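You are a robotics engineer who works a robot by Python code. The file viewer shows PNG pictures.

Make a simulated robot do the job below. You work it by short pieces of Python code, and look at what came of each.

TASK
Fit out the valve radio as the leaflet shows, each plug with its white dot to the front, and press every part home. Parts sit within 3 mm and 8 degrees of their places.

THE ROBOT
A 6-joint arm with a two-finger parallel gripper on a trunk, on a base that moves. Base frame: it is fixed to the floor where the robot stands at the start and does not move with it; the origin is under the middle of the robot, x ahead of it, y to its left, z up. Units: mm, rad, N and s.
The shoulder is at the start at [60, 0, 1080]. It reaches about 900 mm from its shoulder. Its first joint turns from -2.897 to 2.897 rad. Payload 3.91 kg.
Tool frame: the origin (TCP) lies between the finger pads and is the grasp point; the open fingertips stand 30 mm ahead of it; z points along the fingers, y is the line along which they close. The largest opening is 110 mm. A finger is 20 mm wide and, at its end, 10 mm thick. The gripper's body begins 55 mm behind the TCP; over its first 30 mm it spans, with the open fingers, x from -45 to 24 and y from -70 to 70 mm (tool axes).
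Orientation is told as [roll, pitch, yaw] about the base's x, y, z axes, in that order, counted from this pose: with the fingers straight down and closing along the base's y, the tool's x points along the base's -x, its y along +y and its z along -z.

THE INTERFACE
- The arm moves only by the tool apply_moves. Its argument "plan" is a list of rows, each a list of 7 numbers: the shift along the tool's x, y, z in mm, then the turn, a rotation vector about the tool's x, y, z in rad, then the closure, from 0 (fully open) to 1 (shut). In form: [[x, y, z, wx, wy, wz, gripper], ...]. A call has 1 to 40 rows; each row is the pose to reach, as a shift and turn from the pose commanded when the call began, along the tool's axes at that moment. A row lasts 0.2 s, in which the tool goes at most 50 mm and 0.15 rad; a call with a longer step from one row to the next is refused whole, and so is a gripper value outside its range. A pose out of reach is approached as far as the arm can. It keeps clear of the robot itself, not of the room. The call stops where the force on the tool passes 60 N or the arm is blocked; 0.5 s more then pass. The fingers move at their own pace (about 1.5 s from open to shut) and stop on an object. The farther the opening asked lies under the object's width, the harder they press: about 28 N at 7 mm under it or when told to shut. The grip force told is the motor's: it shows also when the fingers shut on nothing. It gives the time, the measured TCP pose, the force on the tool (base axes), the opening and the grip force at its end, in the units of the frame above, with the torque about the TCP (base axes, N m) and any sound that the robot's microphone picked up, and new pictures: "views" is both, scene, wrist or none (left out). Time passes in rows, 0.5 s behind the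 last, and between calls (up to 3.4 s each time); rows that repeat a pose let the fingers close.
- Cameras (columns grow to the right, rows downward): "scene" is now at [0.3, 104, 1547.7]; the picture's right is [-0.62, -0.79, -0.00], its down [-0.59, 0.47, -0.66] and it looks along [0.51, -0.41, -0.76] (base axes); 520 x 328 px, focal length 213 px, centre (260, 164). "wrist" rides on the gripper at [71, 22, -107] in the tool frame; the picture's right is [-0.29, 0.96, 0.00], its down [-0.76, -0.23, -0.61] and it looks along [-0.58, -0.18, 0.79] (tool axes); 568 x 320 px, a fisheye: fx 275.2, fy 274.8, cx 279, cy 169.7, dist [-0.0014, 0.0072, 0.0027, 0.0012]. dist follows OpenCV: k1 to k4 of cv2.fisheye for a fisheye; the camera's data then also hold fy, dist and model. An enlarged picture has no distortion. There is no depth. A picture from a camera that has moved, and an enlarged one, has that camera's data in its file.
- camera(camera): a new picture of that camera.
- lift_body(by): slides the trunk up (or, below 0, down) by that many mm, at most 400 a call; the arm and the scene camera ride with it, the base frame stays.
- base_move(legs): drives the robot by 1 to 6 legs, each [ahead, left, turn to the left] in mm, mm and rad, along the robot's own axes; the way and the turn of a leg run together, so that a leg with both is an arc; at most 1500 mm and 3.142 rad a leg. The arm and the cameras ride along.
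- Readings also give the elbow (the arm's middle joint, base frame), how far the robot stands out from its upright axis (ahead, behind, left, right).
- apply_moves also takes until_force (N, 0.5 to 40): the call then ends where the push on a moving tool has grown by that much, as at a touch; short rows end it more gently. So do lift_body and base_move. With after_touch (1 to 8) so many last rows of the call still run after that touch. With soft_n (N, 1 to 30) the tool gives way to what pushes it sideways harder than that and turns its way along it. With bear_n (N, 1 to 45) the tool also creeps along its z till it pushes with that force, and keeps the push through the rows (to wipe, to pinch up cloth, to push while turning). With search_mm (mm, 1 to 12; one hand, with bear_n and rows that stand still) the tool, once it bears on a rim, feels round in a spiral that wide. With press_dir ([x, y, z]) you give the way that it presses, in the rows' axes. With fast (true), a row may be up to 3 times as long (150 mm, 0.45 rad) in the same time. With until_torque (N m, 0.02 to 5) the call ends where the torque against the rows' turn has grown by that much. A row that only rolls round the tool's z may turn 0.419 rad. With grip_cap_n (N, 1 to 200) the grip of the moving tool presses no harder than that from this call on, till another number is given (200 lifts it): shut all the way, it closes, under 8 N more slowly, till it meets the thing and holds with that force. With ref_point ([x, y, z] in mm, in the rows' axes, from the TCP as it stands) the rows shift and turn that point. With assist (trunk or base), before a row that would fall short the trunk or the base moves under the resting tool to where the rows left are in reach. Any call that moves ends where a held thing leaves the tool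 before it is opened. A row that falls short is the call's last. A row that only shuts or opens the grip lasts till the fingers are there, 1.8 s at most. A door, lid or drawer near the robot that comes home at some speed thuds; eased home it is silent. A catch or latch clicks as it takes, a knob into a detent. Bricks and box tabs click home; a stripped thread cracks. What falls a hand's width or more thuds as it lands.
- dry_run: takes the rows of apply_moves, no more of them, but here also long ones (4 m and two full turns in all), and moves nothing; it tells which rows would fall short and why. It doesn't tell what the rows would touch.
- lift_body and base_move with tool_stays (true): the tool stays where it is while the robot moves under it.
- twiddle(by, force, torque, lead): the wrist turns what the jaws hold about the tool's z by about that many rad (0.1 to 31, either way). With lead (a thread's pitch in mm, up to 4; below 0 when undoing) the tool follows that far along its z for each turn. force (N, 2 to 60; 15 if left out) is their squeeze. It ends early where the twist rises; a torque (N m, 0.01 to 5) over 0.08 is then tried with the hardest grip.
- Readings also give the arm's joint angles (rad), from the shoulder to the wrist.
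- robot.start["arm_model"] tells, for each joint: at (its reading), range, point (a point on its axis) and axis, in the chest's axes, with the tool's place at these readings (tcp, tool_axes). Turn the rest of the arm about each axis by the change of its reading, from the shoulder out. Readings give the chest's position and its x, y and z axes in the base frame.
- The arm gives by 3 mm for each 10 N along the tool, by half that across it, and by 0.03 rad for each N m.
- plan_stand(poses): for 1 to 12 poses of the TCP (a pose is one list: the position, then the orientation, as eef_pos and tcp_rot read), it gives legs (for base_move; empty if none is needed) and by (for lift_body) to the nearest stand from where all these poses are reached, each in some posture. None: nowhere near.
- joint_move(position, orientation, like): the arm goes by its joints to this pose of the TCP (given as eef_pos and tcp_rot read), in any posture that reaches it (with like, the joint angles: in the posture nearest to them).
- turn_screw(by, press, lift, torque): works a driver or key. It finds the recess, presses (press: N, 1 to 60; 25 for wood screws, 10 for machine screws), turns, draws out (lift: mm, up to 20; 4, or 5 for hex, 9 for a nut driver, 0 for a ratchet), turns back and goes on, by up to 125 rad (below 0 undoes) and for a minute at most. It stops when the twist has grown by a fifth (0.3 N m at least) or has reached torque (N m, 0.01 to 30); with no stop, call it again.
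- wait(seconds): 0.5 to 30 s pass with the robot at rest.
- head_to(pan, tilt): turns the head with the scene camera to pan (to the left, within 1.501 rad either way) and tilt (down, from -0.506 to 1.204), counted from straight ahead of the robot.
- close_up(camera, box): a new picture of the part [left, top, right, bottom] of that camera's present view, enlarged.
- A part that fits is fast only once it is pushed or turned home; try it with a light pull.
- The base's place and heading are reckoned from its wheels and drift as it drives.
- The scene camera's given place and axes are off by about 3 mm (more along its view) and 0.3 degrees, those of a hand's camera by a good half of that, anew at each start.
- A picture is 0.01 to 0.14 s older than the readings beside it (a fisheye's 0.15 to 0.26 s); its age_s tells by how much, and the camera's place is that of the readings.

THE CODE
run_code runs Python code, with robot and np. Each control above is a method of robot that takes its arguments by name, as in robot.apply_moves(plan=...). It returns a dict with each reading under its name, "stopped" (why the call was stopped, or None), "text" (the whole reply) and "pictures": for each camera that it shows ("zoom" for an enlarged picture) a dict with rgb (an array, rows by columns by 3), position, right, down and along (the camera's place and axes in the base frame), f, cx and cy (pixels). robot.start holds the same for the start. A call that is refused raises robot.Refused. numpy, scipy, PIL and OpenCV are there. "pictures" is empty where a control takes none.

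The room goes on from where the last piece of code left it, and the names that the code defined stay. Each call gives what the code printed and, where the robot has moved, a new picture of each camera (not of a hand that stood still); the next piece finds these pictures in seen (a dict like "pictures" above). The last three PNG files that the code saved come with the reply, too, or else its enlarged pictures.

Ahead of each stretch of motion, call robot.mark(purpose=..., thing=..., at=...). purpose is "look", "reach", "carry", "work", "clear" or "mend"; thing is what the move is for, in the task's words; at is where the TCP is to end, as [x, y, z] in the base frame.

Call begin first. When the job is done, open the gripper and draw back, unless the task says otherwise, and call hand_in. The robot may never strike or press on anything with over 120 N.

Request:
begin()

```text
The code runs in /workdir/runs/start0.
time_s: 0.0
eef_pos: [-44.2, -393.9, 1076.4]
tcp_rot: [0.0, 0.001, 0.002]
ft_force: [0.4, -0.1, 0.8]
torque: [-0.01, -0.02, 0.03]
finger_gap: 109.7
gripper_force: 0.0
joint angles: [1.829, 0.37, 0.0, 1.567, 0.0, 1.204, -1.829]
elbow: [33.5, -100.6, 1428.5]
trunk travel left (down, up): [-520.0, 70.0]
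robot x, y, heading: [0.9, 0.8, -0.004]
stands out: [296.0, 296.0, 296.0, 463.0]
chest position: [-0.7, -0.2, 1080.6]
chest axes: [[1.0, 0.0, 0.0005], [0.0, 1.0, 0.0004], [-0.0005, -0.0004, 1.0]]
head pan, tilt: [-0.668, 0.857]
at 0 s; pictures: scene, wrist
```

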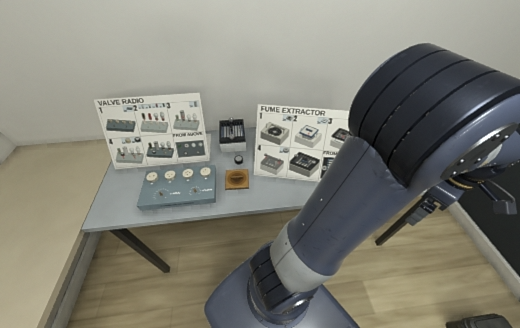

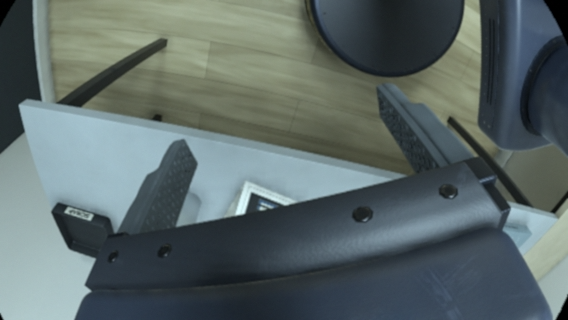

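```python
from PIL import Image
print(robot.start.keys())
print(robot.start['arm_model'])
def zoom(cam,box,name):
    r=robot.close_up(camera=cam,box=box)
    p=r['pictures']['zoom']
    Image.fromarray(p['rgb']).save(name)
    print(name,p['rgb'].shape,{k:v for k,v in p.items() if k!='rgb'})
    return p
z1=zoom('scene',[90,88,215,175],'a.png')
z2=zoom('scene',[130,155,225,215],'b.png')
z3=zoom('scene',[195,110,285,195],'c.png')
```

```text
dict_keys(['stopped', 'text', 'time_s', 'eef_pos', 'tcp_rot', 'ft_force', 'torque', 'finger_gap', 'gripper_force', 'joint angles', 'elbow', 'trunk travel left (down, up)', 'robot x, y, heading', 'stands out', 'chest position', 'chest axes', 'head pan, tilt', 'pictures', 'arm_model'])
{'at': [1.8298, 0.37018, 0.0, 1.56731, 0.0, 1.2041, -1.8298], 'range': [[-2.86234, 2.86234], [-1.46608, 2.05949], [0.0, 0.0], [0.03491, 2.6529], [-2.86234, 2.86234], [-2.00713, 2.00713], [-3.00197, 3.00197]], 'point': [[60.5, 0.3, -165.5], [60.5, 0.4, 0.1], [50.5, -37.7, 102.0], [34.2, -99.7, 350.4], [11.2, -186.4, 283.9], [-43.5, -392.6, 202.1], [-43.5, -392.6, 132.1]], 'axis': [[-0.0005, -0.0004, -1.0], [0.9666, -0.2561, -0.0004], [0.0, 0.0, 0.0], [0.9666, -0.2561, -0.0004], [-0.2393, -0.9025, -0.3581], [0.9667, -0.2561, -0.0005], [-0.0005, -0.0003, -1.0]], 'slides': [False, False, False, False, False, False, False], 'tcp': [-43.6, -392.6, -2.9], 'tool_axes': [[-1.0, 0.0, 0.0005], [0.0, 1.0, -0.0003], [-0.0005, -0.0003, -1.0]]}
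a.png (328, 520, 3) {'position': array([3.0000e-01, 1.0400e+02, 1.5477e+03]), 'right': array([-6.194e-01, -7.851e-01, -6.000e-04]), 'down': array([-0.5928,  0.4682, -0.6552]), 'along': array([ 0.5147, -0.4055, -0.7554]), 'f': 803.1, 'cx': 665.3, 'cy': 286.5, 'age_s': 0.03}
b.png (328, 520, 3) {'position': array([3.0000e-01, 1.0400e+02, 1.5477e+03]), 'right': array([-6.194e-01, -7.851e-01, -6.000e-04]), 'down': array([-0.5928,  0.4682, -0.6552]), 'along': array([ 0.5147, -0.4055, -0.7554]), 'f': 1164.4, 'cx': 711.0, 'cy': 49.2, 'age_s': 0.03}
c.png (328, 520, 3) {'position': array([3.0000e-01, 1.0400e+02, 1.5477e+03]), 'right': array([-6.194e-01, -7.851e-01, -6.000e-04]), 'down': array([-0.5928,  0.4682, -0.6552]), 'along': array([ 0.5147, -0.4055, -0.7554]), 'f': 822.0, 'cx': 337.2, 'cy': 208.4, 'age_s': 0.03}
at 0 s; pictures: a.png, b.png, c.png
```

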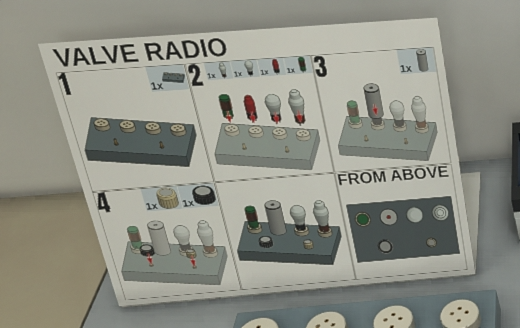

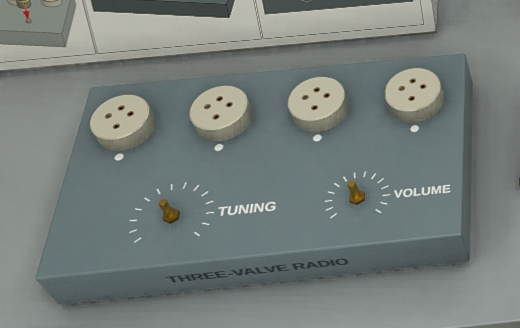

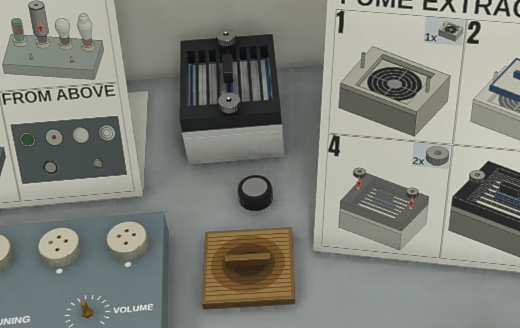

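```python
z1=zoom('scene',[130,97,175,137],'a.png')
z2=zoom('scene',[160,95,210,135],'b.png')
z3=zoom('scene',[105,130,210,172],'c.png')
```

```text
a.png (328, 520, 3) {'position': array([3.0000e-01, 1.0400e+02, 1.5477e+03]), 'right': array([-6.194e-01, -7.851e-01, -6.000e-04]), 'down': array([-0.5928,  0.4682, -0.6552]), 'along': array([ 0.5147, -0.4055, -0.7554]), 'f': 1746.7, 'cx': 1141.5, 'cy': 549.4, 'age_s': 0.03}
b.png (328, 520, 3) {'position': array([3.0000e-01, 1.0400e+02, 1.5477e+03]), 'right': array([-6.194e-01, -7.851e-01, -6.000e-04]), 'down': array([-0.5928,  0.4682, -0.6552]), 'along': array([ 0.5147, -0.4055, -0.7554]), 'f': 1746.7, 'cx': 875.0, 'cy': 565.8, 'age_s': 0.03}
c.png (328, 520, 3) {'position': array([3.0000e-01, 1.0400e+02, 1.5477e+03]), 'right': array([-6.194e-01, -7.851e-01, -6.000e-04]), 'down': array([-0.5928,  0.4682, -0.6552]), 'along': array([ 0.5147, -0.4055, -0.7554]), 'f': 1054.9, 'cx': 767.6, 'cy': 228.4, 'age_s': 0.03}
at 0 s; pictures: a.png, b.png, c.png
```

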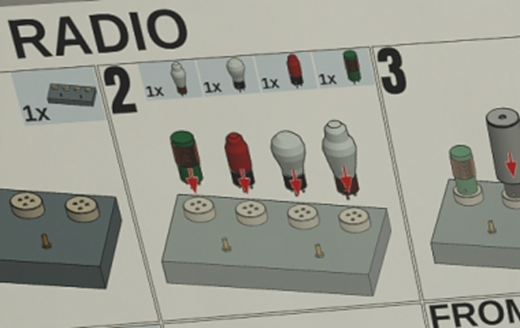

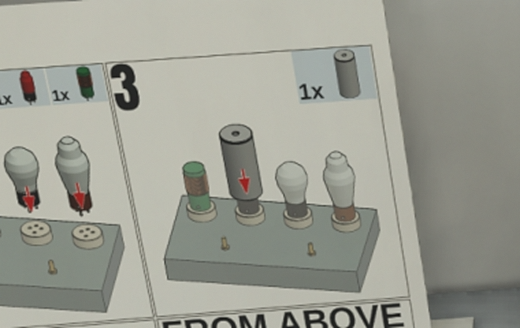

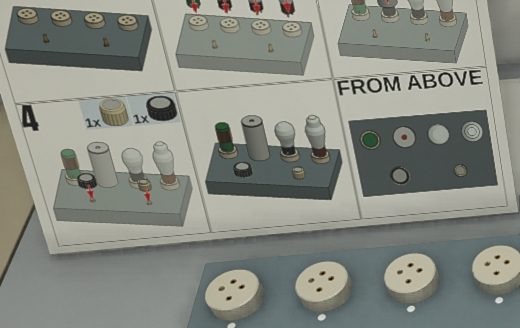

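```python
z1=zoom('scene',[245,90,385,200],'a.png')
z2=zoom('scene',[360,140,520,260],'b.png')
z3=zoom('wrist',[0,80,330,280],'c.png')
```

```text
a.png (328, 520, 3) {'position': array([3.0000e-01, 1.0400e+02, 1.5477e+03]), 'right': array([-6.194e-01, -7.851e-01, -6.000e-04]), 'down': array([-0.5928,  0.4682, -0.6552]), 'along': array([ 0.5147, -0.4055, -0.7554]), 'f': 635.2, 'cx': 96.0, 'cy': 220.7, 'age_s': 0.03}
b.png (328, 520, 3) {'position': array([3.0000e-01, 1.0400e+02, 1.5477e+03]), 'right': array([-6.194e-01, -7.851e-01, -6.000e-04]), 'down': array([-0.5928,  0.4682, -0.6552]), 'along': array([ 0.5147, -0.4055, -0.7554]), 'f': 582.2, 'cx': -190.7, 'cy': 65.6, 'age_s': 0.03}
c.png (568, 568, 3) {'position': array([-115.4, -371.8, 1183.3]), 'right': array([0.2896, 0.9572, 0.0013]), 'down': array([ 0.7597, -0.2307,  0.6079]), 'along': array([ 0.5822, -0.175 , -0.7939]), 'f': 296.2, 'cx': 509.0, 'cy': 262.4, 'age_s': 0.198}
at 0 s; pictures: a.png, b.png, c.png
```

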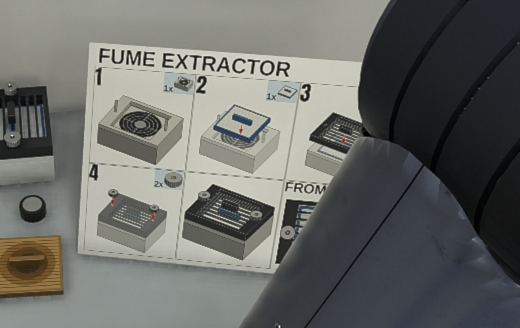

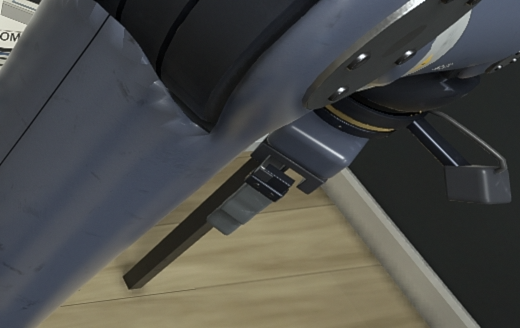

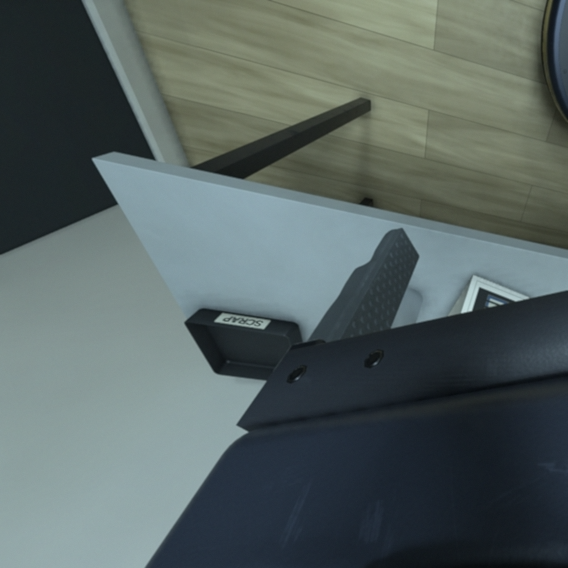

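```python
import cv2
from scipy.spatial.transform import Rotation as Rot
def ray(p,u,v):
    if p.get('model')=='fisheye' or ('dist' in p and p['dist'] is not None and len(p['dist'])==4):
        K=np.array([[p['f'],0,p['cx']],[0,p.get('fy',p['f']),p['cy']],[0,0,1.]])
        xy=cv2.fisheye.undistortPoints(np.array([[[u,v]]],float),K,np.array(p['dist'],float))[0,0]
    else:
        xy=[(u-p['cx'])/p['f'],(v-p['cy'])/p['f']]
    d=np.array(p['right'])*xy[0]+np.array(p['down'])*xy[1]+np.array(p['along'])
    return np.array(p['position'],float),d/np.linalg.norm(d)
def onz(p,u,v,z):
    o,d=ray(p,u,v); return o+d*(z-o[2])/d[2]
def proj(p,X):
    d=np.array(X,float)-p['position']
    c=np.array([d@p['right'],d@p['down'],d@p['along']])
    if 'dist' in p and p['dist'] is not None:
        K=np.array([[p['f'],0,p['cx']],[0,p.get('fy',p['f']),p['cy']],[0,0,1.]])
        return cv2.fisheye.distortPoints(np.array([[c[:2]/c[2]]]),K,np.array(p['dist'],float))[0,0]
    return np.array([p['cx']+p['f']*c[0]/c[2],p['cy']+p['f']*c[1]/c[2]])
def tri(obs):
    A=np.zeros((3,3));b=np.zeros(3)
    rs=[ray(*o) for o in obs]
    for o,d in rs:
        M=np.eye(3)-np.outer(d,d);A+=M;b+=M@o
    X=np.linalg.solve(A,b)
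    return X,[float(np.linalg.norm(np.cross(X-o,d))) for o,d in rs]
np.set_printoptions(precision=3,suppress=True)
S0=robot.start['pictures']['scene'];W0=robot.start['pictures']['wrist']
print({k:v for k,v in W0.items() if k!='rgb'})
for z in (700,750,800,850):
    print(z,[onz(S0,*q,z) for q in [(83,229),(300,205),(108,160)]],[onz(W0,*q,z) for q in [(20,103),(200,136),(400,178),(556,217)]])
Image.fromarray(S0['rgb']).resize((1560,984),Image.LANCZOS).save('a.png')
Image.fromarray(W0['rgb']).resize((1704,960),Image.LANCZOS).save('b.png')
z3=zoom('wrist',[150,150,330,250],'c.png')
```

```text
{'position': array([-115.4, -371.8, 1183.3]), 'right': array([0.29 , 0.957, 0.001]), 'down': array([ 0.76 , -0.231,  0.608]), 'along': array([ 0.582, -0.175, -0.794]), 'f': 275.2, 'cx': 279.0, 'cy': 169.7, 'fy': 274.8, 'dist': array([-0.001,  0.007,  0.003,  0.001]), 'model': 'fisheye', 'age_s': 0.198}
700 [array([753.598, 450.046, 700.   ]), array([ 273.633, -341.001,  700.   ]), array([1105.024,  270.61 ,  700.   ])] [array([ -160.854, -1052.003,   700.   ]), array([ 106.421, -610.208,  700.   ]), array([ 348.774, -204.415,  700.   ]), array([839.561, 603.218, 700.   ])]
750 [array([709.166, 429.636, 750.   ]), array([ 257.511, -314.754,  750.   ]), array([1039.864,  260.783,  750.   ])] [array([-156.151, -981.633,  750.   ]), array([  83.472, -585.543,  750.   ]), array([ 300.753, -221.732,  750.   ]), array([740.765, 502.347, 750.   ])]
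800 [array([664.734, 409.225, 800.   ]), array([ 241.389, -288.506,  800.   ]), array([974.704, 250.956, 800.   ])] [array([-151.449, -911.262,  800.   ]), array([  60.524, -560.879,  800.   ]), array([ 252.731, -239.049,  800.   ]), array([641.969, 401.476, 800.   ])]
850 [array([620.302, 388.814, 850.   ]), array([ 225.267, -262.259,  850.   ]), array([909.544, 241.129, 850.   ])] [array([-146.746, -840.891,  850.   ]), array([  37.575, -536.214,  850.   ]), array([ 204.71 , -256.366,  850.   ]), array([543.173, 300.606, 850.   ])]
c.png (568, 568, 3) {'position': array([-115.4, -371.8, 1183.3]), 'right': array([0.29 , 0.957, 0.001]), 'down': array([ 0.76 , -0.231,  0.608]), 'along': array([ 0.582, -0.175, -0.794]), 'f': 793.2, 'cx': 414.7, 'cy': 185.3, 'age_s': 0.198}
at 0 s; pictures: a.png, b.png, c.png
```

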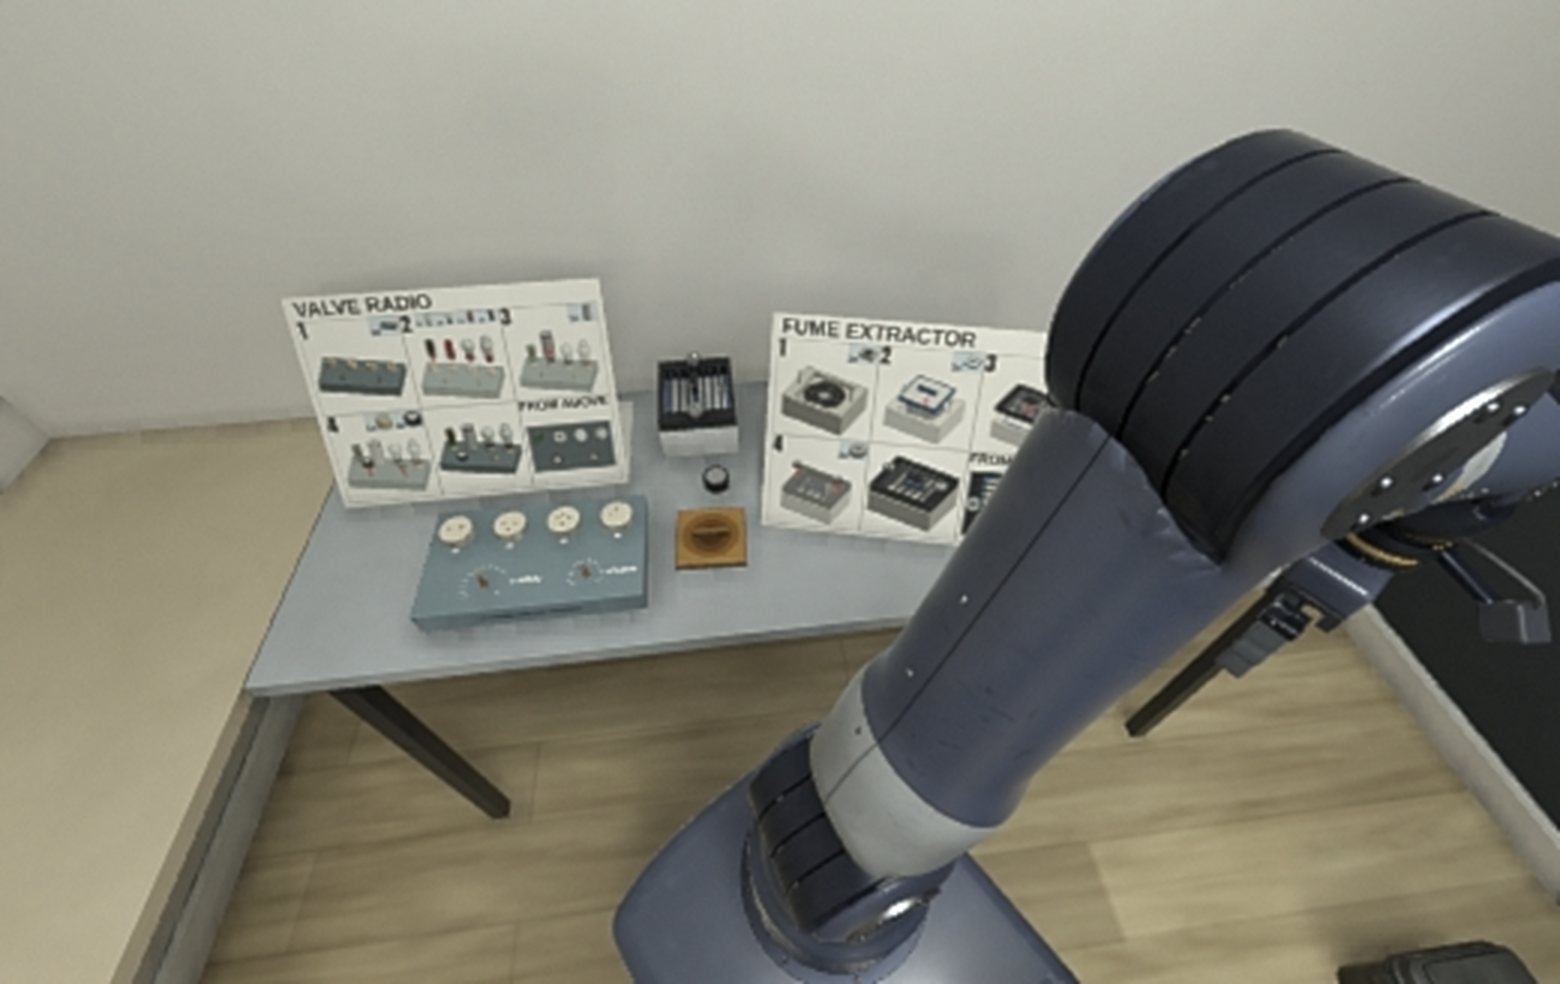

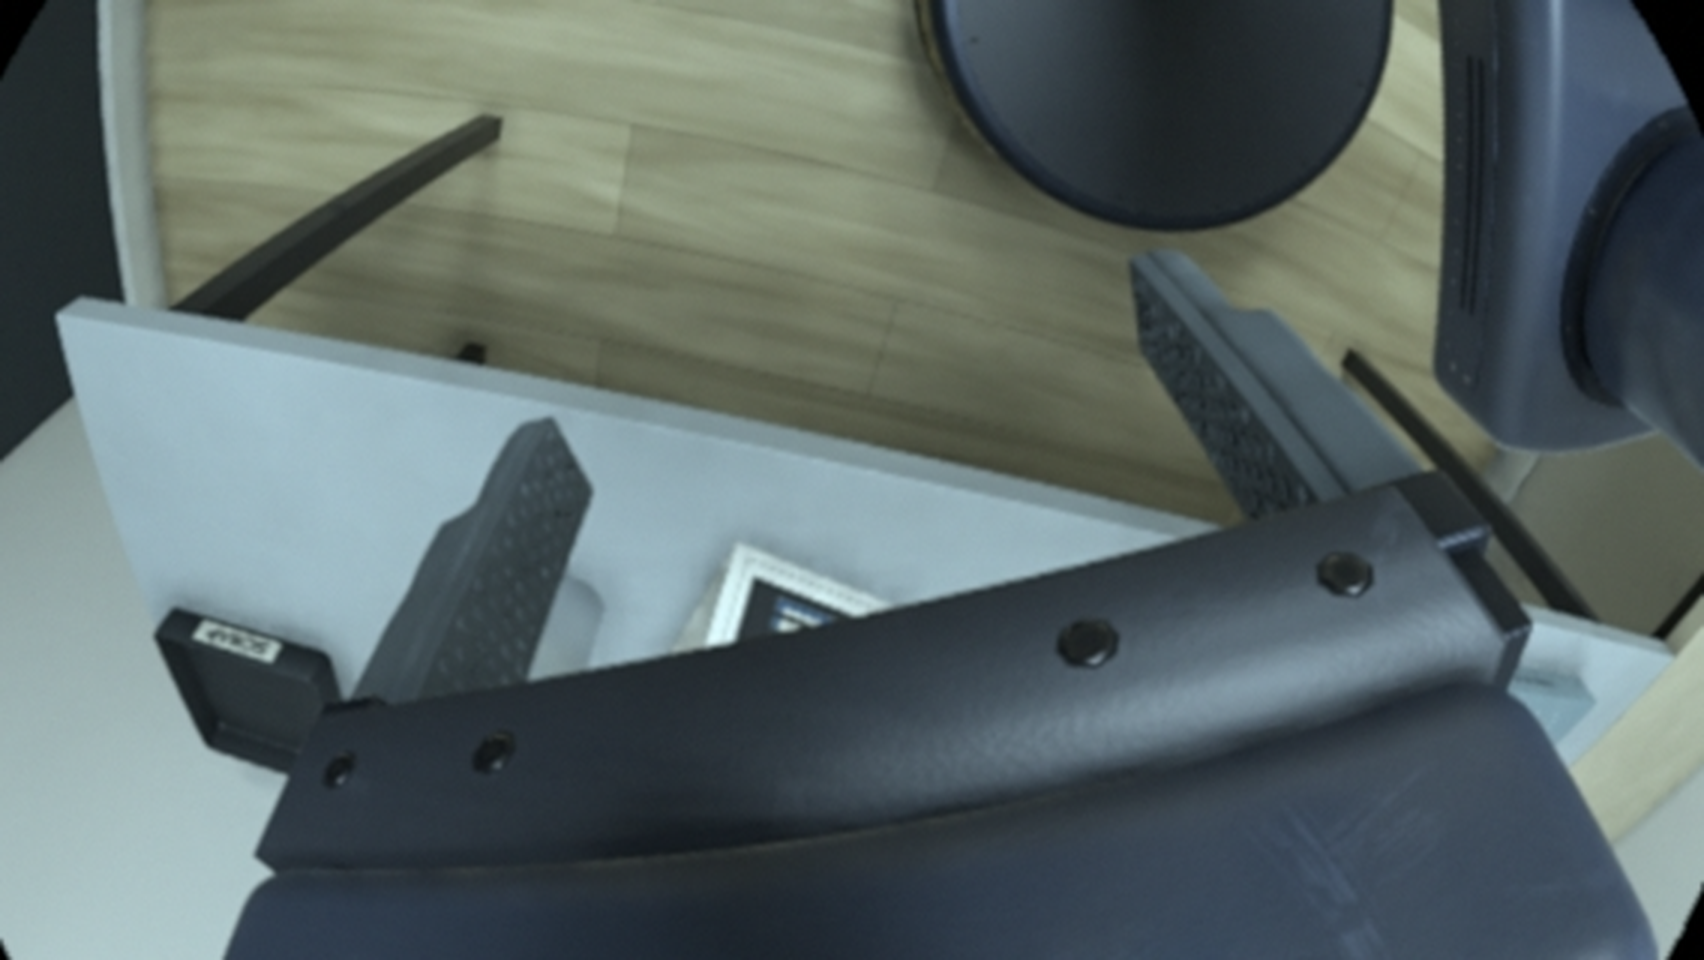

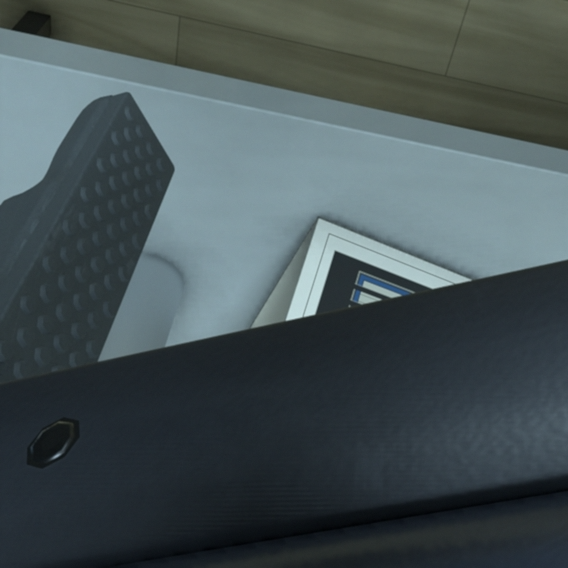

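```python
robot.mark(purpose='look',thing='valves and other parts',at=[-44,-394,1076])
r=robot.head_to(pan=0.9,tilt=0.75)
S1=r['pictures']['scene'];print(r['text'])
Image.fromarray(S1['rgb']).resize((1560,984),Image.LANCZOS).save('a.png')
```

```text
time_s: 2.0
eef_pos: [-44.1, -393.5, 1076.1]
tcp_rot: [0.0, -0.001, 0.002]
ft_force: [0.2, 0.7, -0.2]
torque: [-0.02, 0.0, 0.0]
finger_gap: 109.7
gripper_force: 0.0
joint angles: [1.831, 0.37, 0.0, 1.569, 0.0, 1.204, -1.831]
elbow: [33.5, -100.6, 1428.5]
trunk travel left (down, up): [-520.0, 70.0]
robot x, y, heading: [0.9, 0.8, -0.004]
stands out: [296.0, 296.0, 296.0, 463.0]
chest position: [-0.7, -0.2, 1080.6]
chest axes: [[1.0, 0.0, 0.0005], [0.0, 1.0, 0.0003], [-0.0005, -0.0003, 1.0]]
head pan, tilt: [0.899, 0.749]
at 2 s; pictures: scene, wrist, a.png
```

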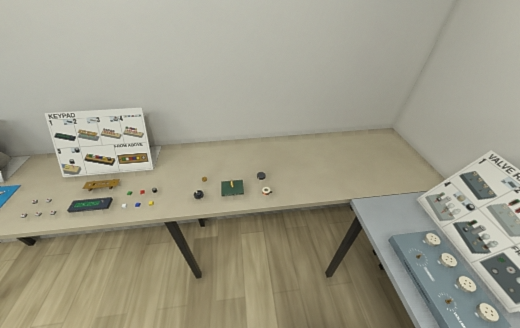

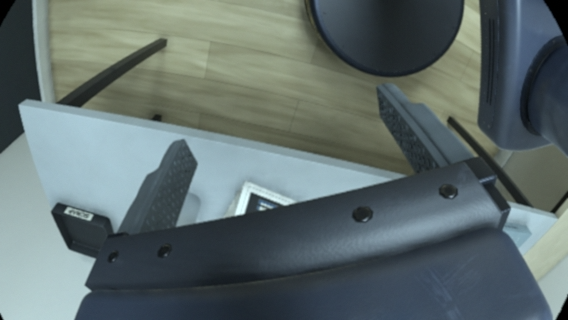

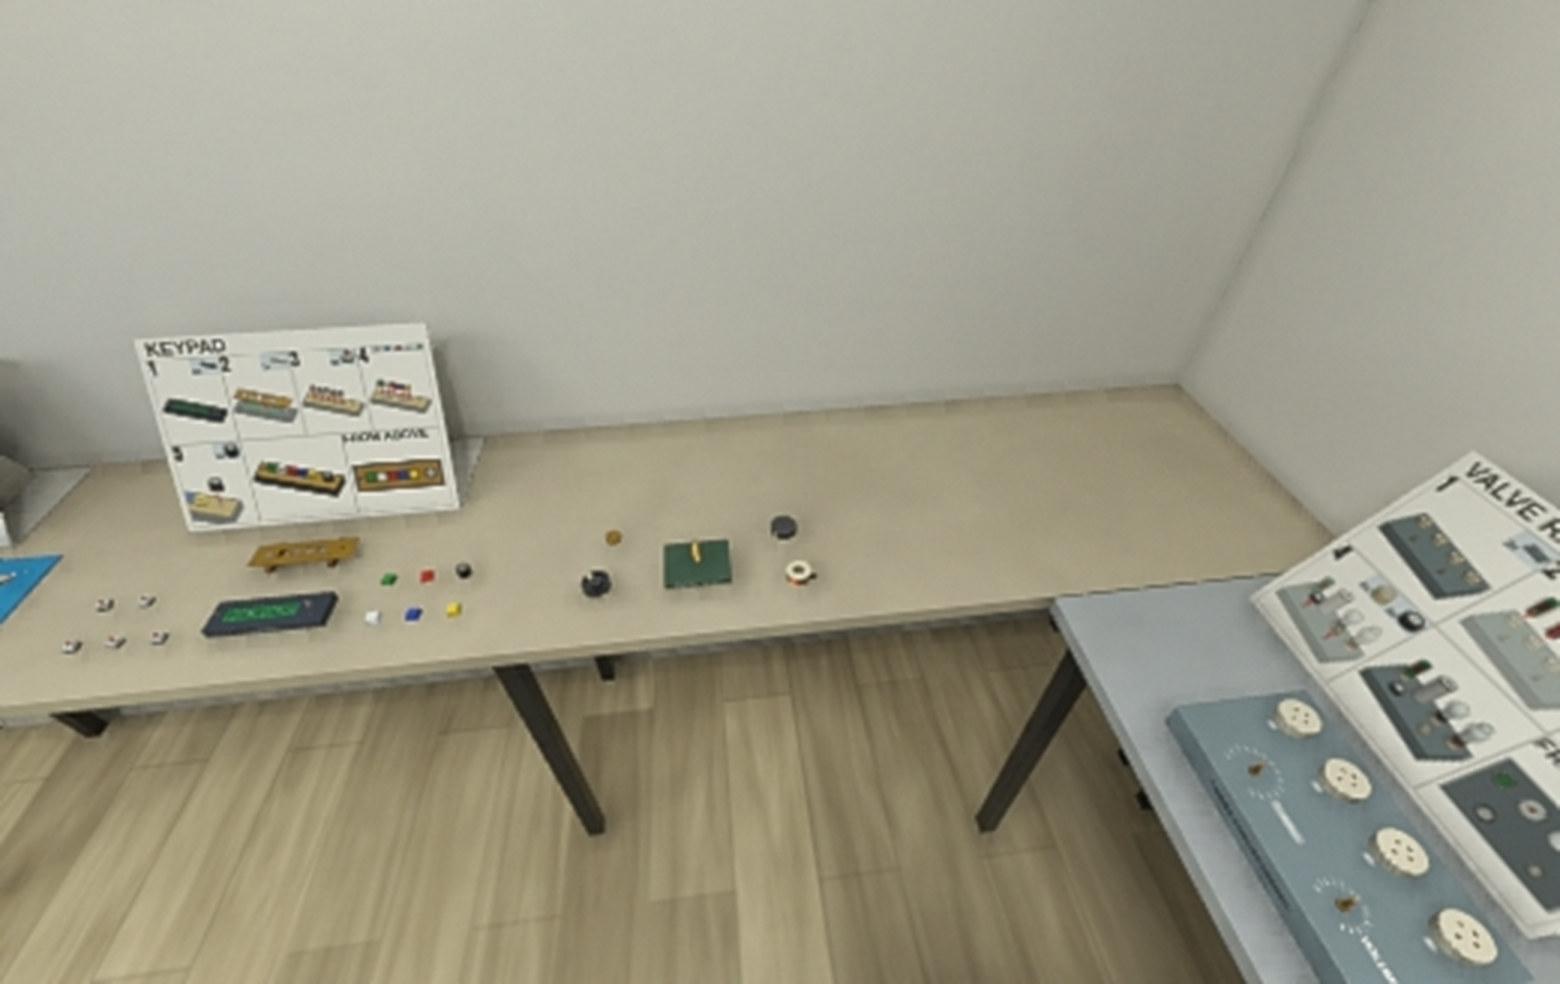

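```python
z1=zoom('scene',[185,160,285,210],'a.png')
z2=zoom('scene',[0,110,170,230],'b.png')
ZR1=zoom('scene',[385,225,520,328],'c.png')
```

```text
a.png (328, 520, 3) {'position': array([  -9.2,  217.2, 1556.3]), 'right': array([ 0.783, -0.622,  0.   ]), 'down': array([-0.424, -0.533, -0.732]), 'along': array([ 0.456,  0.573, -0.681]), 'f': 1107.6, 'cx': 390.0, 'cy': 54.8, 'age_s': 0.038}
b.png (328, 520, 3) {'position': array([  -9.2,  217.2, 1556.3]), 'right': array([ 0.783, -0.622,  0.   ]), 'down': array([-0.424, -0.533, -0.732]), 'along': array([ 0.456,  0.573, -0.681]), 'f': 582.2, 'cx': 710.7, 'cy': 147.6, 'age_s': 0.038}
c.png (328, 520, 3) {'position': array([  -9.2,  217.2, 1556.3]), 'right': array([ 0.783, -0.622,  0.   ]), 'down': array([-0.424, -0.533, -0.732]), 'along': array([ 0.456,  0.573, -0.681]), 'f': 678.3, 'cx': -308.0, 'cy': -194.3, 'age_s': 0.038}
at 2 s; pictures: a.png, b.png, c.png
```

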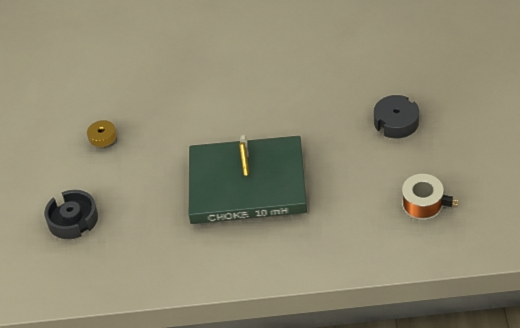

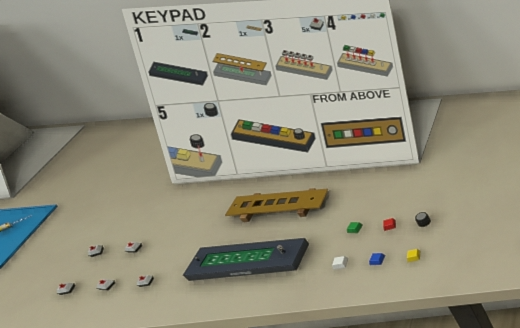

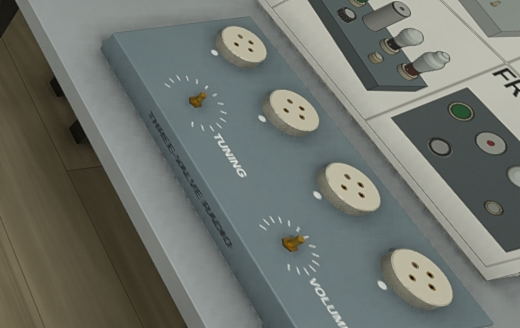

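```python
r=robot.head_to(pan=1.5,tilt=0.6)
S2=r['pictures']['scene']
Image.fromarray(S2['rgb']).resize((1560,984),Image.LANCZOS).save('a.png')
```

```text
at 3 s; pictures: scene, wrist, a.png
```

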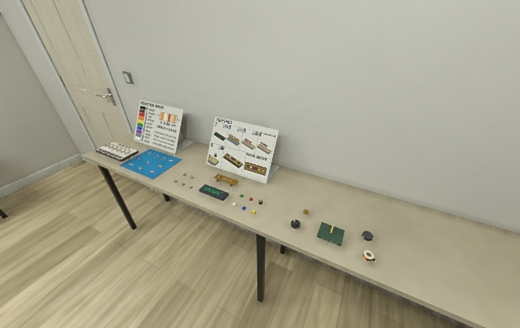

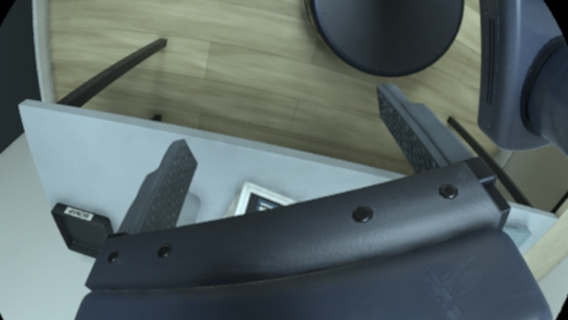

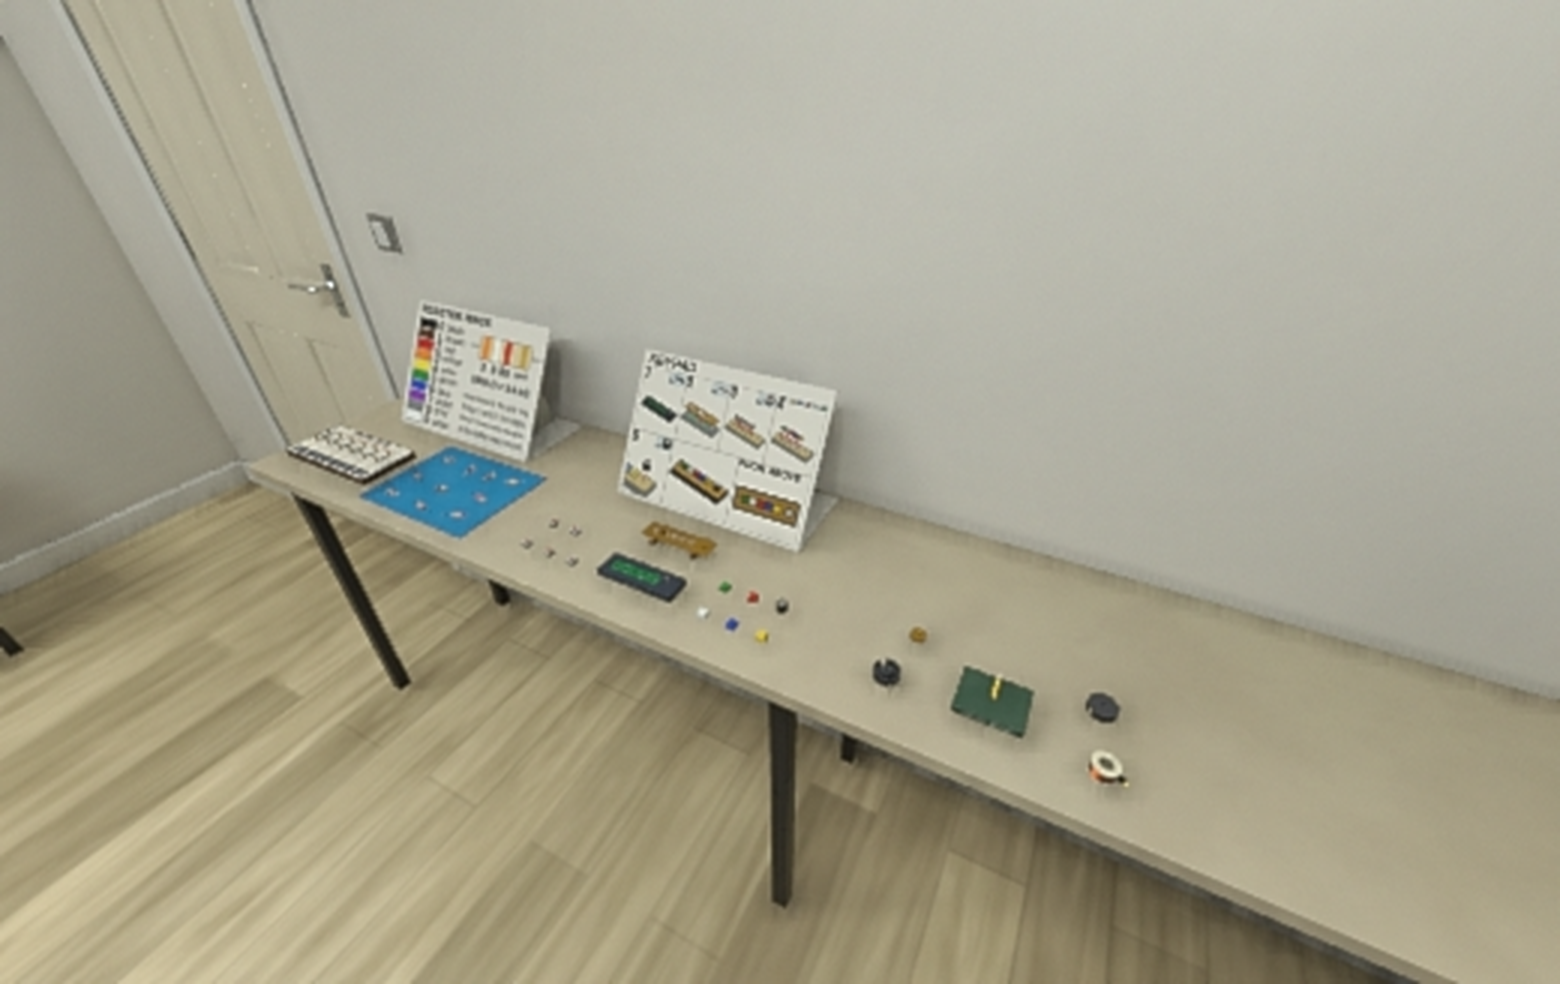

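```python
print({k:v for k,v in S2.items() if k!='rgb'})
print('far leg',onz(S2,4,217,0),'corner',onz(S2,84,160,0))
r=robot.head_to(pan=-1.5,tilt=0.6)
S3=r['pictures']['scene']
print({k:v for k,v in S3.items() if k!='rgb'})
Image.fromarray(S3['rgb']).resize((1560,984),Image.LANCZOS).save('a.png')
```

```text
{'position': array([ -54.5,  240.4, 1569.1]), 'right': array([ 0.997, -0.072,  0.001]), 'down': array([-0.041, -0.564, -0.825]), 'along': array([ 0.06 ,  0.823, -0.565]), 'f': 213.0, 'cx': 260.0, 'cy': 164.0, 'age_s': 0.033}
far leg [-2392.138  1806.631     0.   ] corner [-2231.594  2788.324     0.   ]
{'position': array([ -54.4,   64.1, 1569. ]), 'right': array([-0.997, -0.073, -0.001]), 'down': array([-0.041,  0.564, -0.825]), 'along': array([ 0.06 , -0.822, -0.566]), 'f': 213.0, 'cx': 260.0, 'cy': 164.0, 'age_s': 0.02}
at 6 s; pictures: scene, wrist, a.png
```

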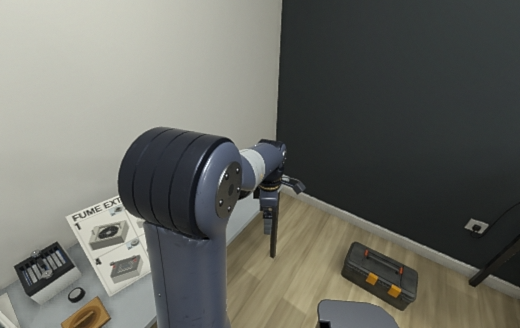

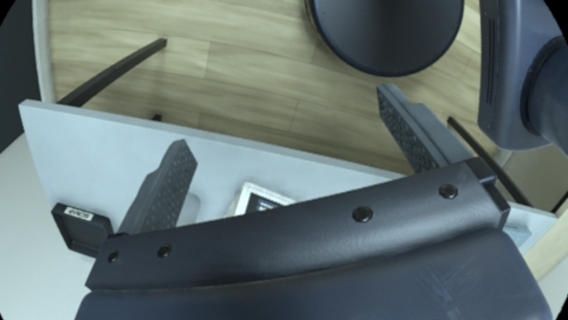

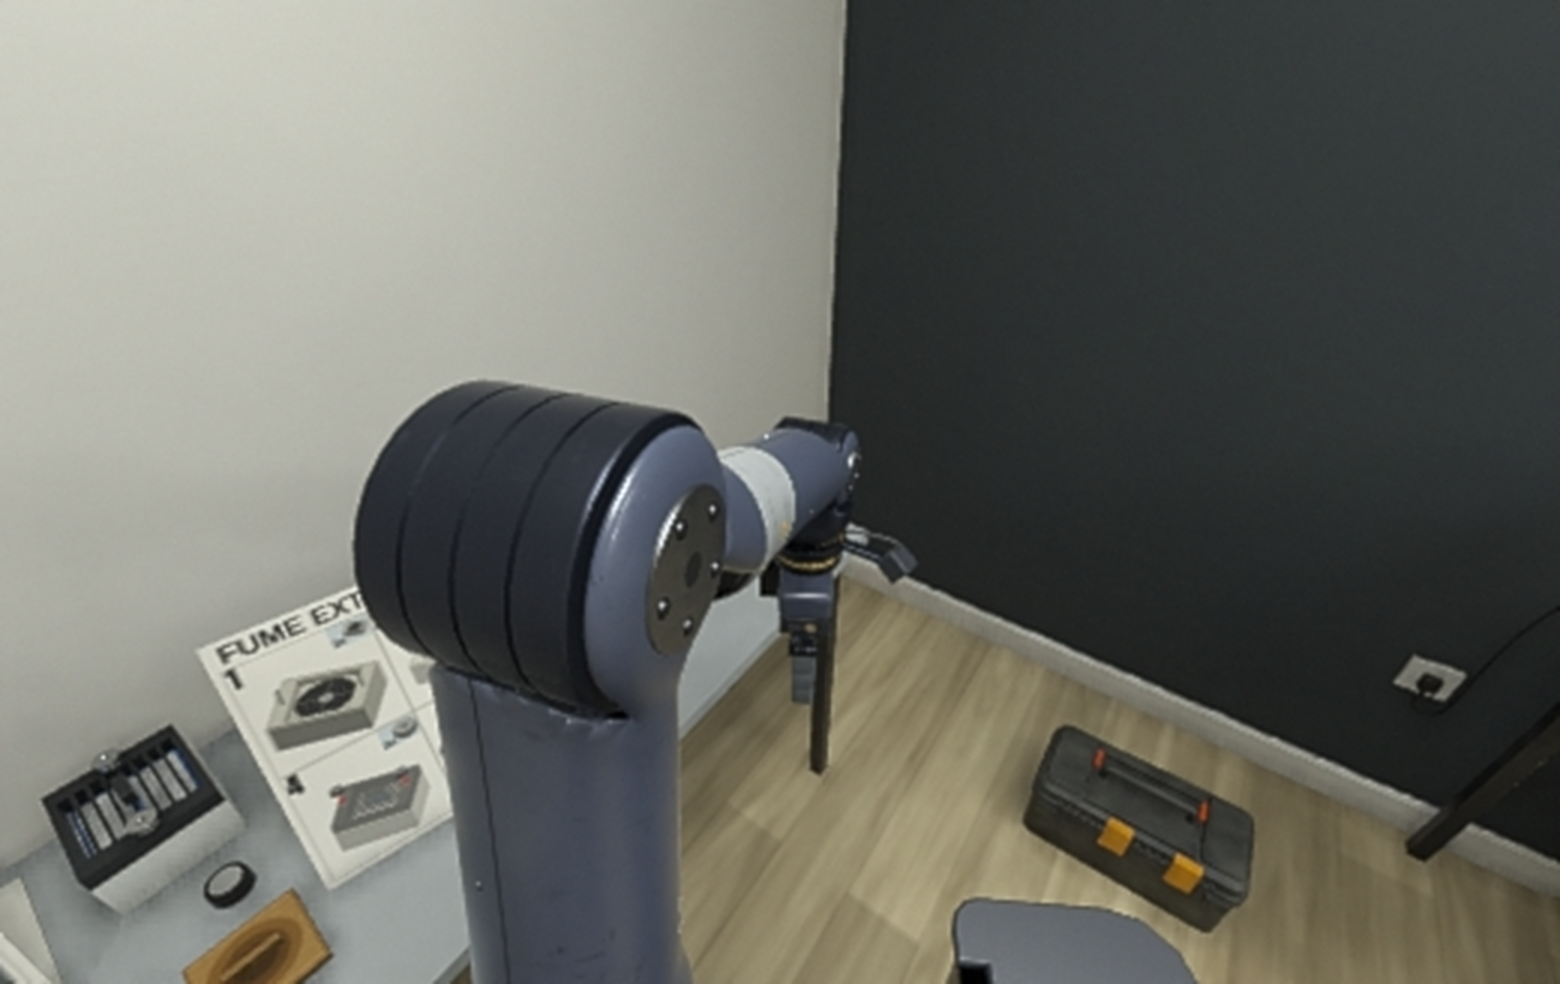

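```python
print('leg',onz(S3,472,285,0),'toolbox',[onz(S3,*q,0) for q in [(342,275),(403,310),(416,298)]])
print('wall',[onz(S3,*q,0) for q in [(290,197),(519,301)]])
print('leg1',onz(S3,273,257,0),onz(S0,379,245,0),onz(S0,166,272,0),onz(S1,329,277,0),onz(S1,198,278,0))
print(tri([(S0,83,229),(S1,351.5,199.5)]))
print(tri([(S0,455/3,529/3),(S1,1299/3,716/3)]),tri([(S0,616/3,514/3),(S1,1466/3,936/3)]))
print(tri([(S0,715/3,476/3),(S3,229/3,882/3)]))
```

```text
leg [-1503.52   -806.589    -0.   ] toolbox [array([-597.985, -812.627,    0.   ]), array([-938.231, -607.758,    0.   ]), array([-1060.79 ,  -688.892,     0.   ])]
wall [array([ -250.25 , -1621.838,     0.   ]), array([-1740.758,  -719.609,     0.   ])]
leg1 [ -85.586 -919.721    0.   ] [ -87.151 -921.864    0.   ] [694.158 357.891   0.   ] [696.276 346.42    0.   ] [ -7.275 897.506   0.   ]
(array([739.008, 442.646, 720.113]), [2.457520250589424, 2.457520250589115])
(array([733.997, 123.293, 816.904]), [0.5036841864707541, 0.5036841864703603]) (array([616.358, -73.229, 813.891]), [0.19313008922831706, 0.1931300892283958])
(array([ 620.436, -249.153,  768.982]), [3.620008175319089, 3.6200081753190383])
at 6 s; pictures: none, as the robot has not moved
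```

```python
print(onz(W0,198,198,750),onz(W0,247,182,750),onz(W0,60,203,750),onz(W0,108,218,750))
z=zoom('wrist',[90,170,240,250],'a.png')
z=zoom('scene',[200,160,300,260],'b.png')
```

```text
[ 226.074 -663.3    750.   ] [ 213.817 -539.799  750.   ] [  134.655 -1108.011   750.   ] [ 225.971 -963.566  750.   ]
a.png (568, 568, 3) {'position': array([-115.4, -371.5, 1182.9]), 'right': array([0.29 , 0.957, 0.002]), 'down': array([ 0.759, -0.231,  0.608]), 'along': array([ 0.583, -0.175, -0.794]), 'f': 804.7, 'cx': 682.6, 'cy': 138.2, 'age_s': 0.188}
b.png (328, 520, 3) {'position': array([ -54.4,   64.1, 1569. ]), 'right': array([-0.997, -0.073, -0.001]), 'down': array([-0.041,  0.564, -0.825]), 'along': array([ 0.06 , -0.822, -0.566]), 'f': 698.7, 'cx': 292.8, 'cy': 13.1, 'age_s': 0.02}
at 6 s; pictures: a.png, b.png
```

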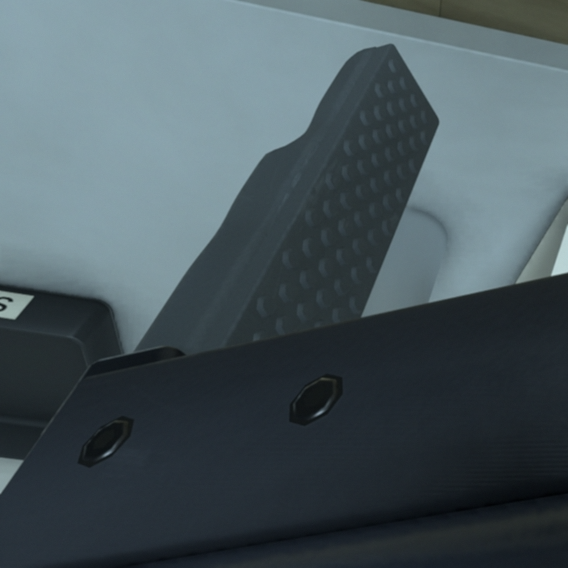

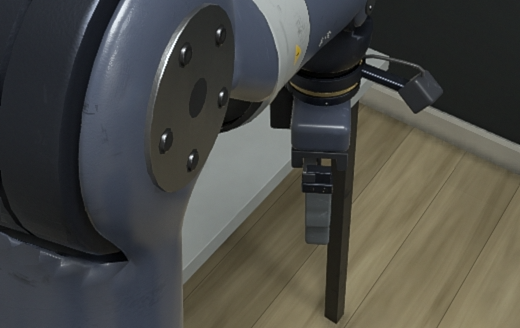

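```python
robot.mark(purpose='look',thing='valves and other parts',at=[-391,-63,1076])
r=robot.head_to(pan=0.0,tilt=0.6)
r=robot.base_move(legs=[[0,0,-1.3]])
print(r['text'])
S4=r['pictures']['scene']
Image.fromarray(S4['rgb']).resize((1560,984),Image.LANCZOS).save('a.png')
```

```text
time_s: 11.9
eef_pos: [-390.8, -65.3, 1075.9]
tcp_rot: [0.001, -0.003, -1.293]
ft_force: [0.2, 0.2, 1.2]
torque: [-0.01, 0.0, 0.01]
finger_gap: 109.7
gripper_force: 0.1
joint angles: [1.831, 0.37, 0.0, 1.569, 0.002, 1.204, -1.831]
elbow: [-86.6, -60.6, 1429.4]
trunk travel left (down, up): [-520.0, 70.0]
robot x, y, heading: [1.0, 1.1, -1.295]
stands out: [296.0, 296.0, 296.0, 463.0]
chest position: [-0.6, 0.8, 1079.7]
chest axes: [[0.2737, -0.9618, 0.0005], [0.9618, 0.2737, 0.0003], [-0.0005, 0.0004, 1.0]]
head pan, tilt: [-0.002, 0.6]
at 12 s; pictures: scene, wrist, a.png
```

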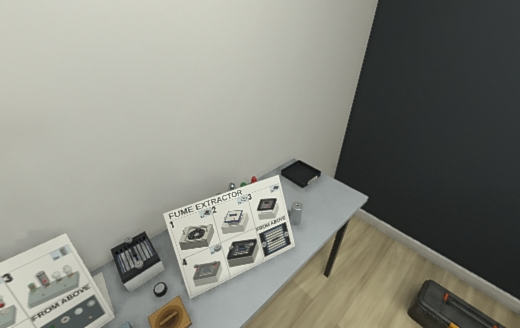

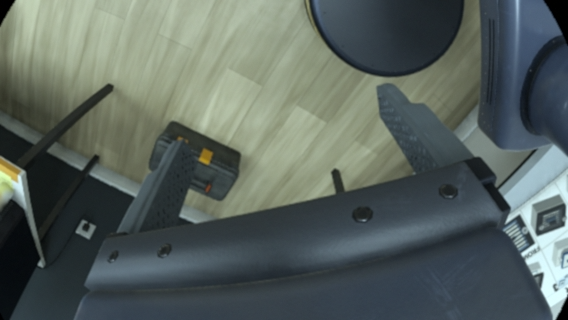

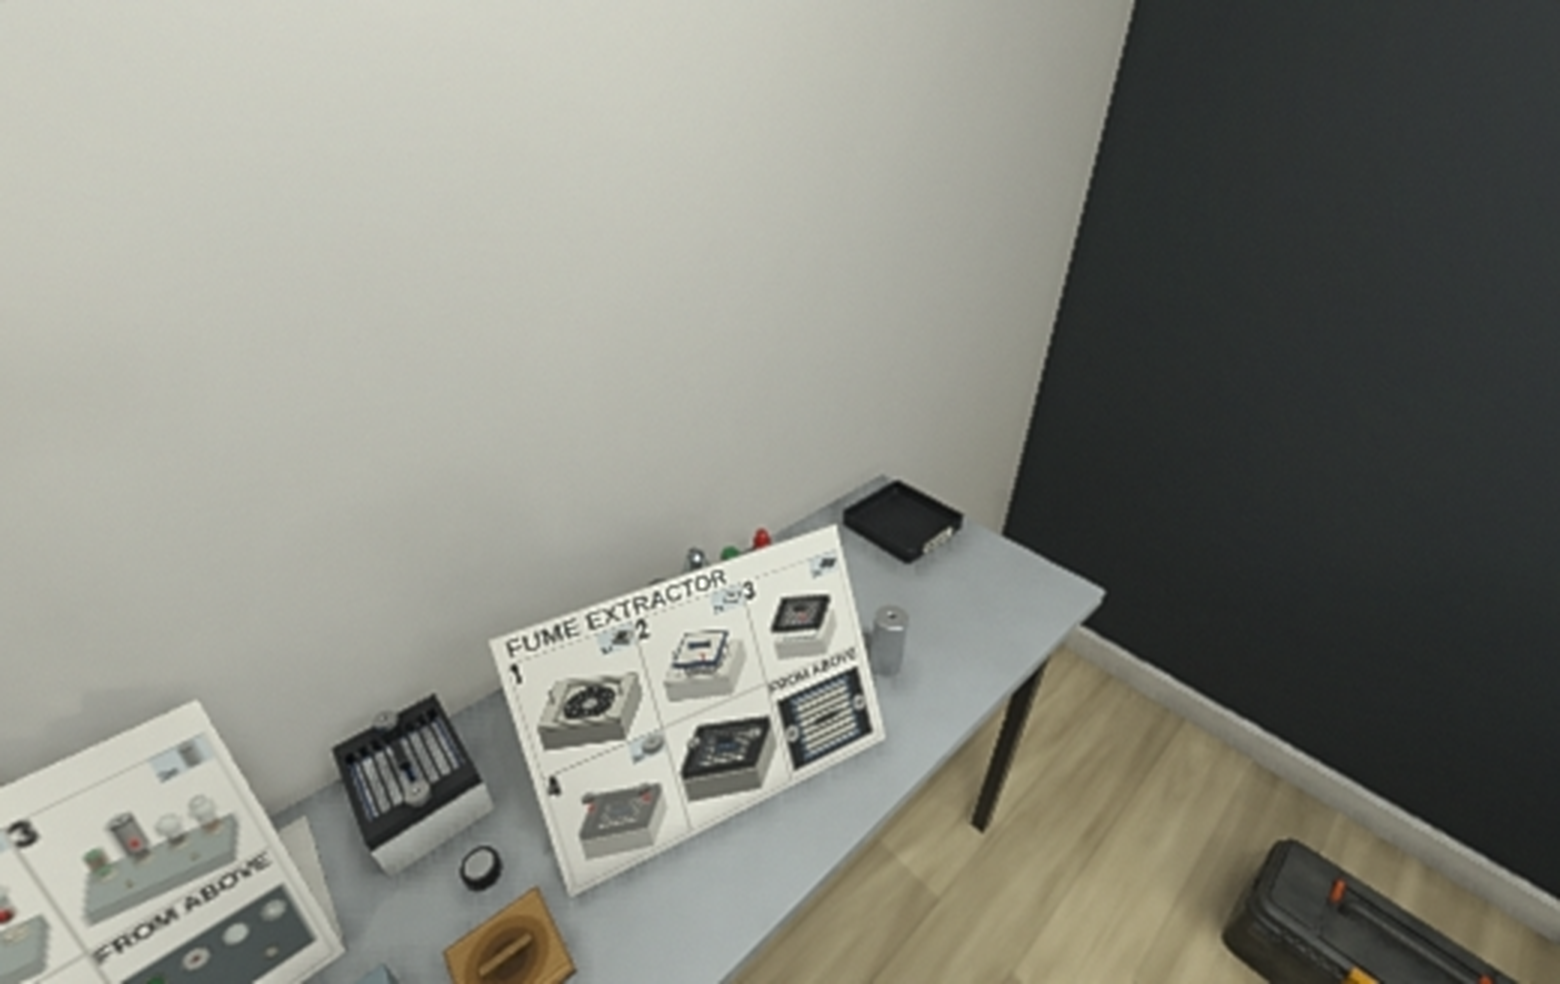

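```python
Z4=zoom('scene',[205,155,335,240],'a.png')
print(tri([(S0,774/3,313/3),(S4,490/3,638/3),(S3,197/3,650/3)]))
print(tri([(S0,762/3,525/3),(S4,573/3,894/3),(S3,330/3,887/3)]))
print(tri([(W0,737/3,544/3),(S4,886/3,740/3)]))
print(tri([(W0,57/3,316/3),(S4,1105/3,592/3)]))
print(tri([(S0,715/3,476/3),(S3,229/3,882/3),(S4,480/3,863/3)]))
print(tri([(S0,599/3,279/3),(S4,195/3,701/3)]),tri([(S0,282/3,298/3),(S1,1474/3,451/3)]))
```

```text
a.png (328, 520, 3) {'position': array([ 153.8,   15.1, 1569.1]), 'right': array([-0.962, -0.272, -0.   ]), 'down': array([-0.154,  0.544, -0.825]), 'along': array([ 0.225, -0.794, -0.565]), 'f': 822.0, 'cx': 221.4, 'cy': 34.7, 'age_s': 0.034}
(array([ 564.594, -335.754, 1075.595]), [3.7555133205218616, 6.1573266909580875, 3.3428401722810808])
(array([ 459.761, -231.036,  820.53 ]), [4.8515504301171894, 5.384630514739374, 1.002232978460427])
(array([ 158.33 , -514.707,  821.087]), [0.8012584182597013, 0.8012584182596706])
(array([-147.297, -870.96 ,  838.272]), [4.0388086723689005, 4.0388086723687815])
(array([ 577.719, -230.605,  819.805]), [6.0019756102462996, 4.118203834595784, 6.200051044047096])
(array([ 788.429, -201.301, 1069.405]), [3.9759417206006247, 3.97594172060055]) (array([1064.945,  162.048, 1045.348]), [0.3759669193934518, 0.37596691939344756])
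at 12 s; pictures: a.png
```

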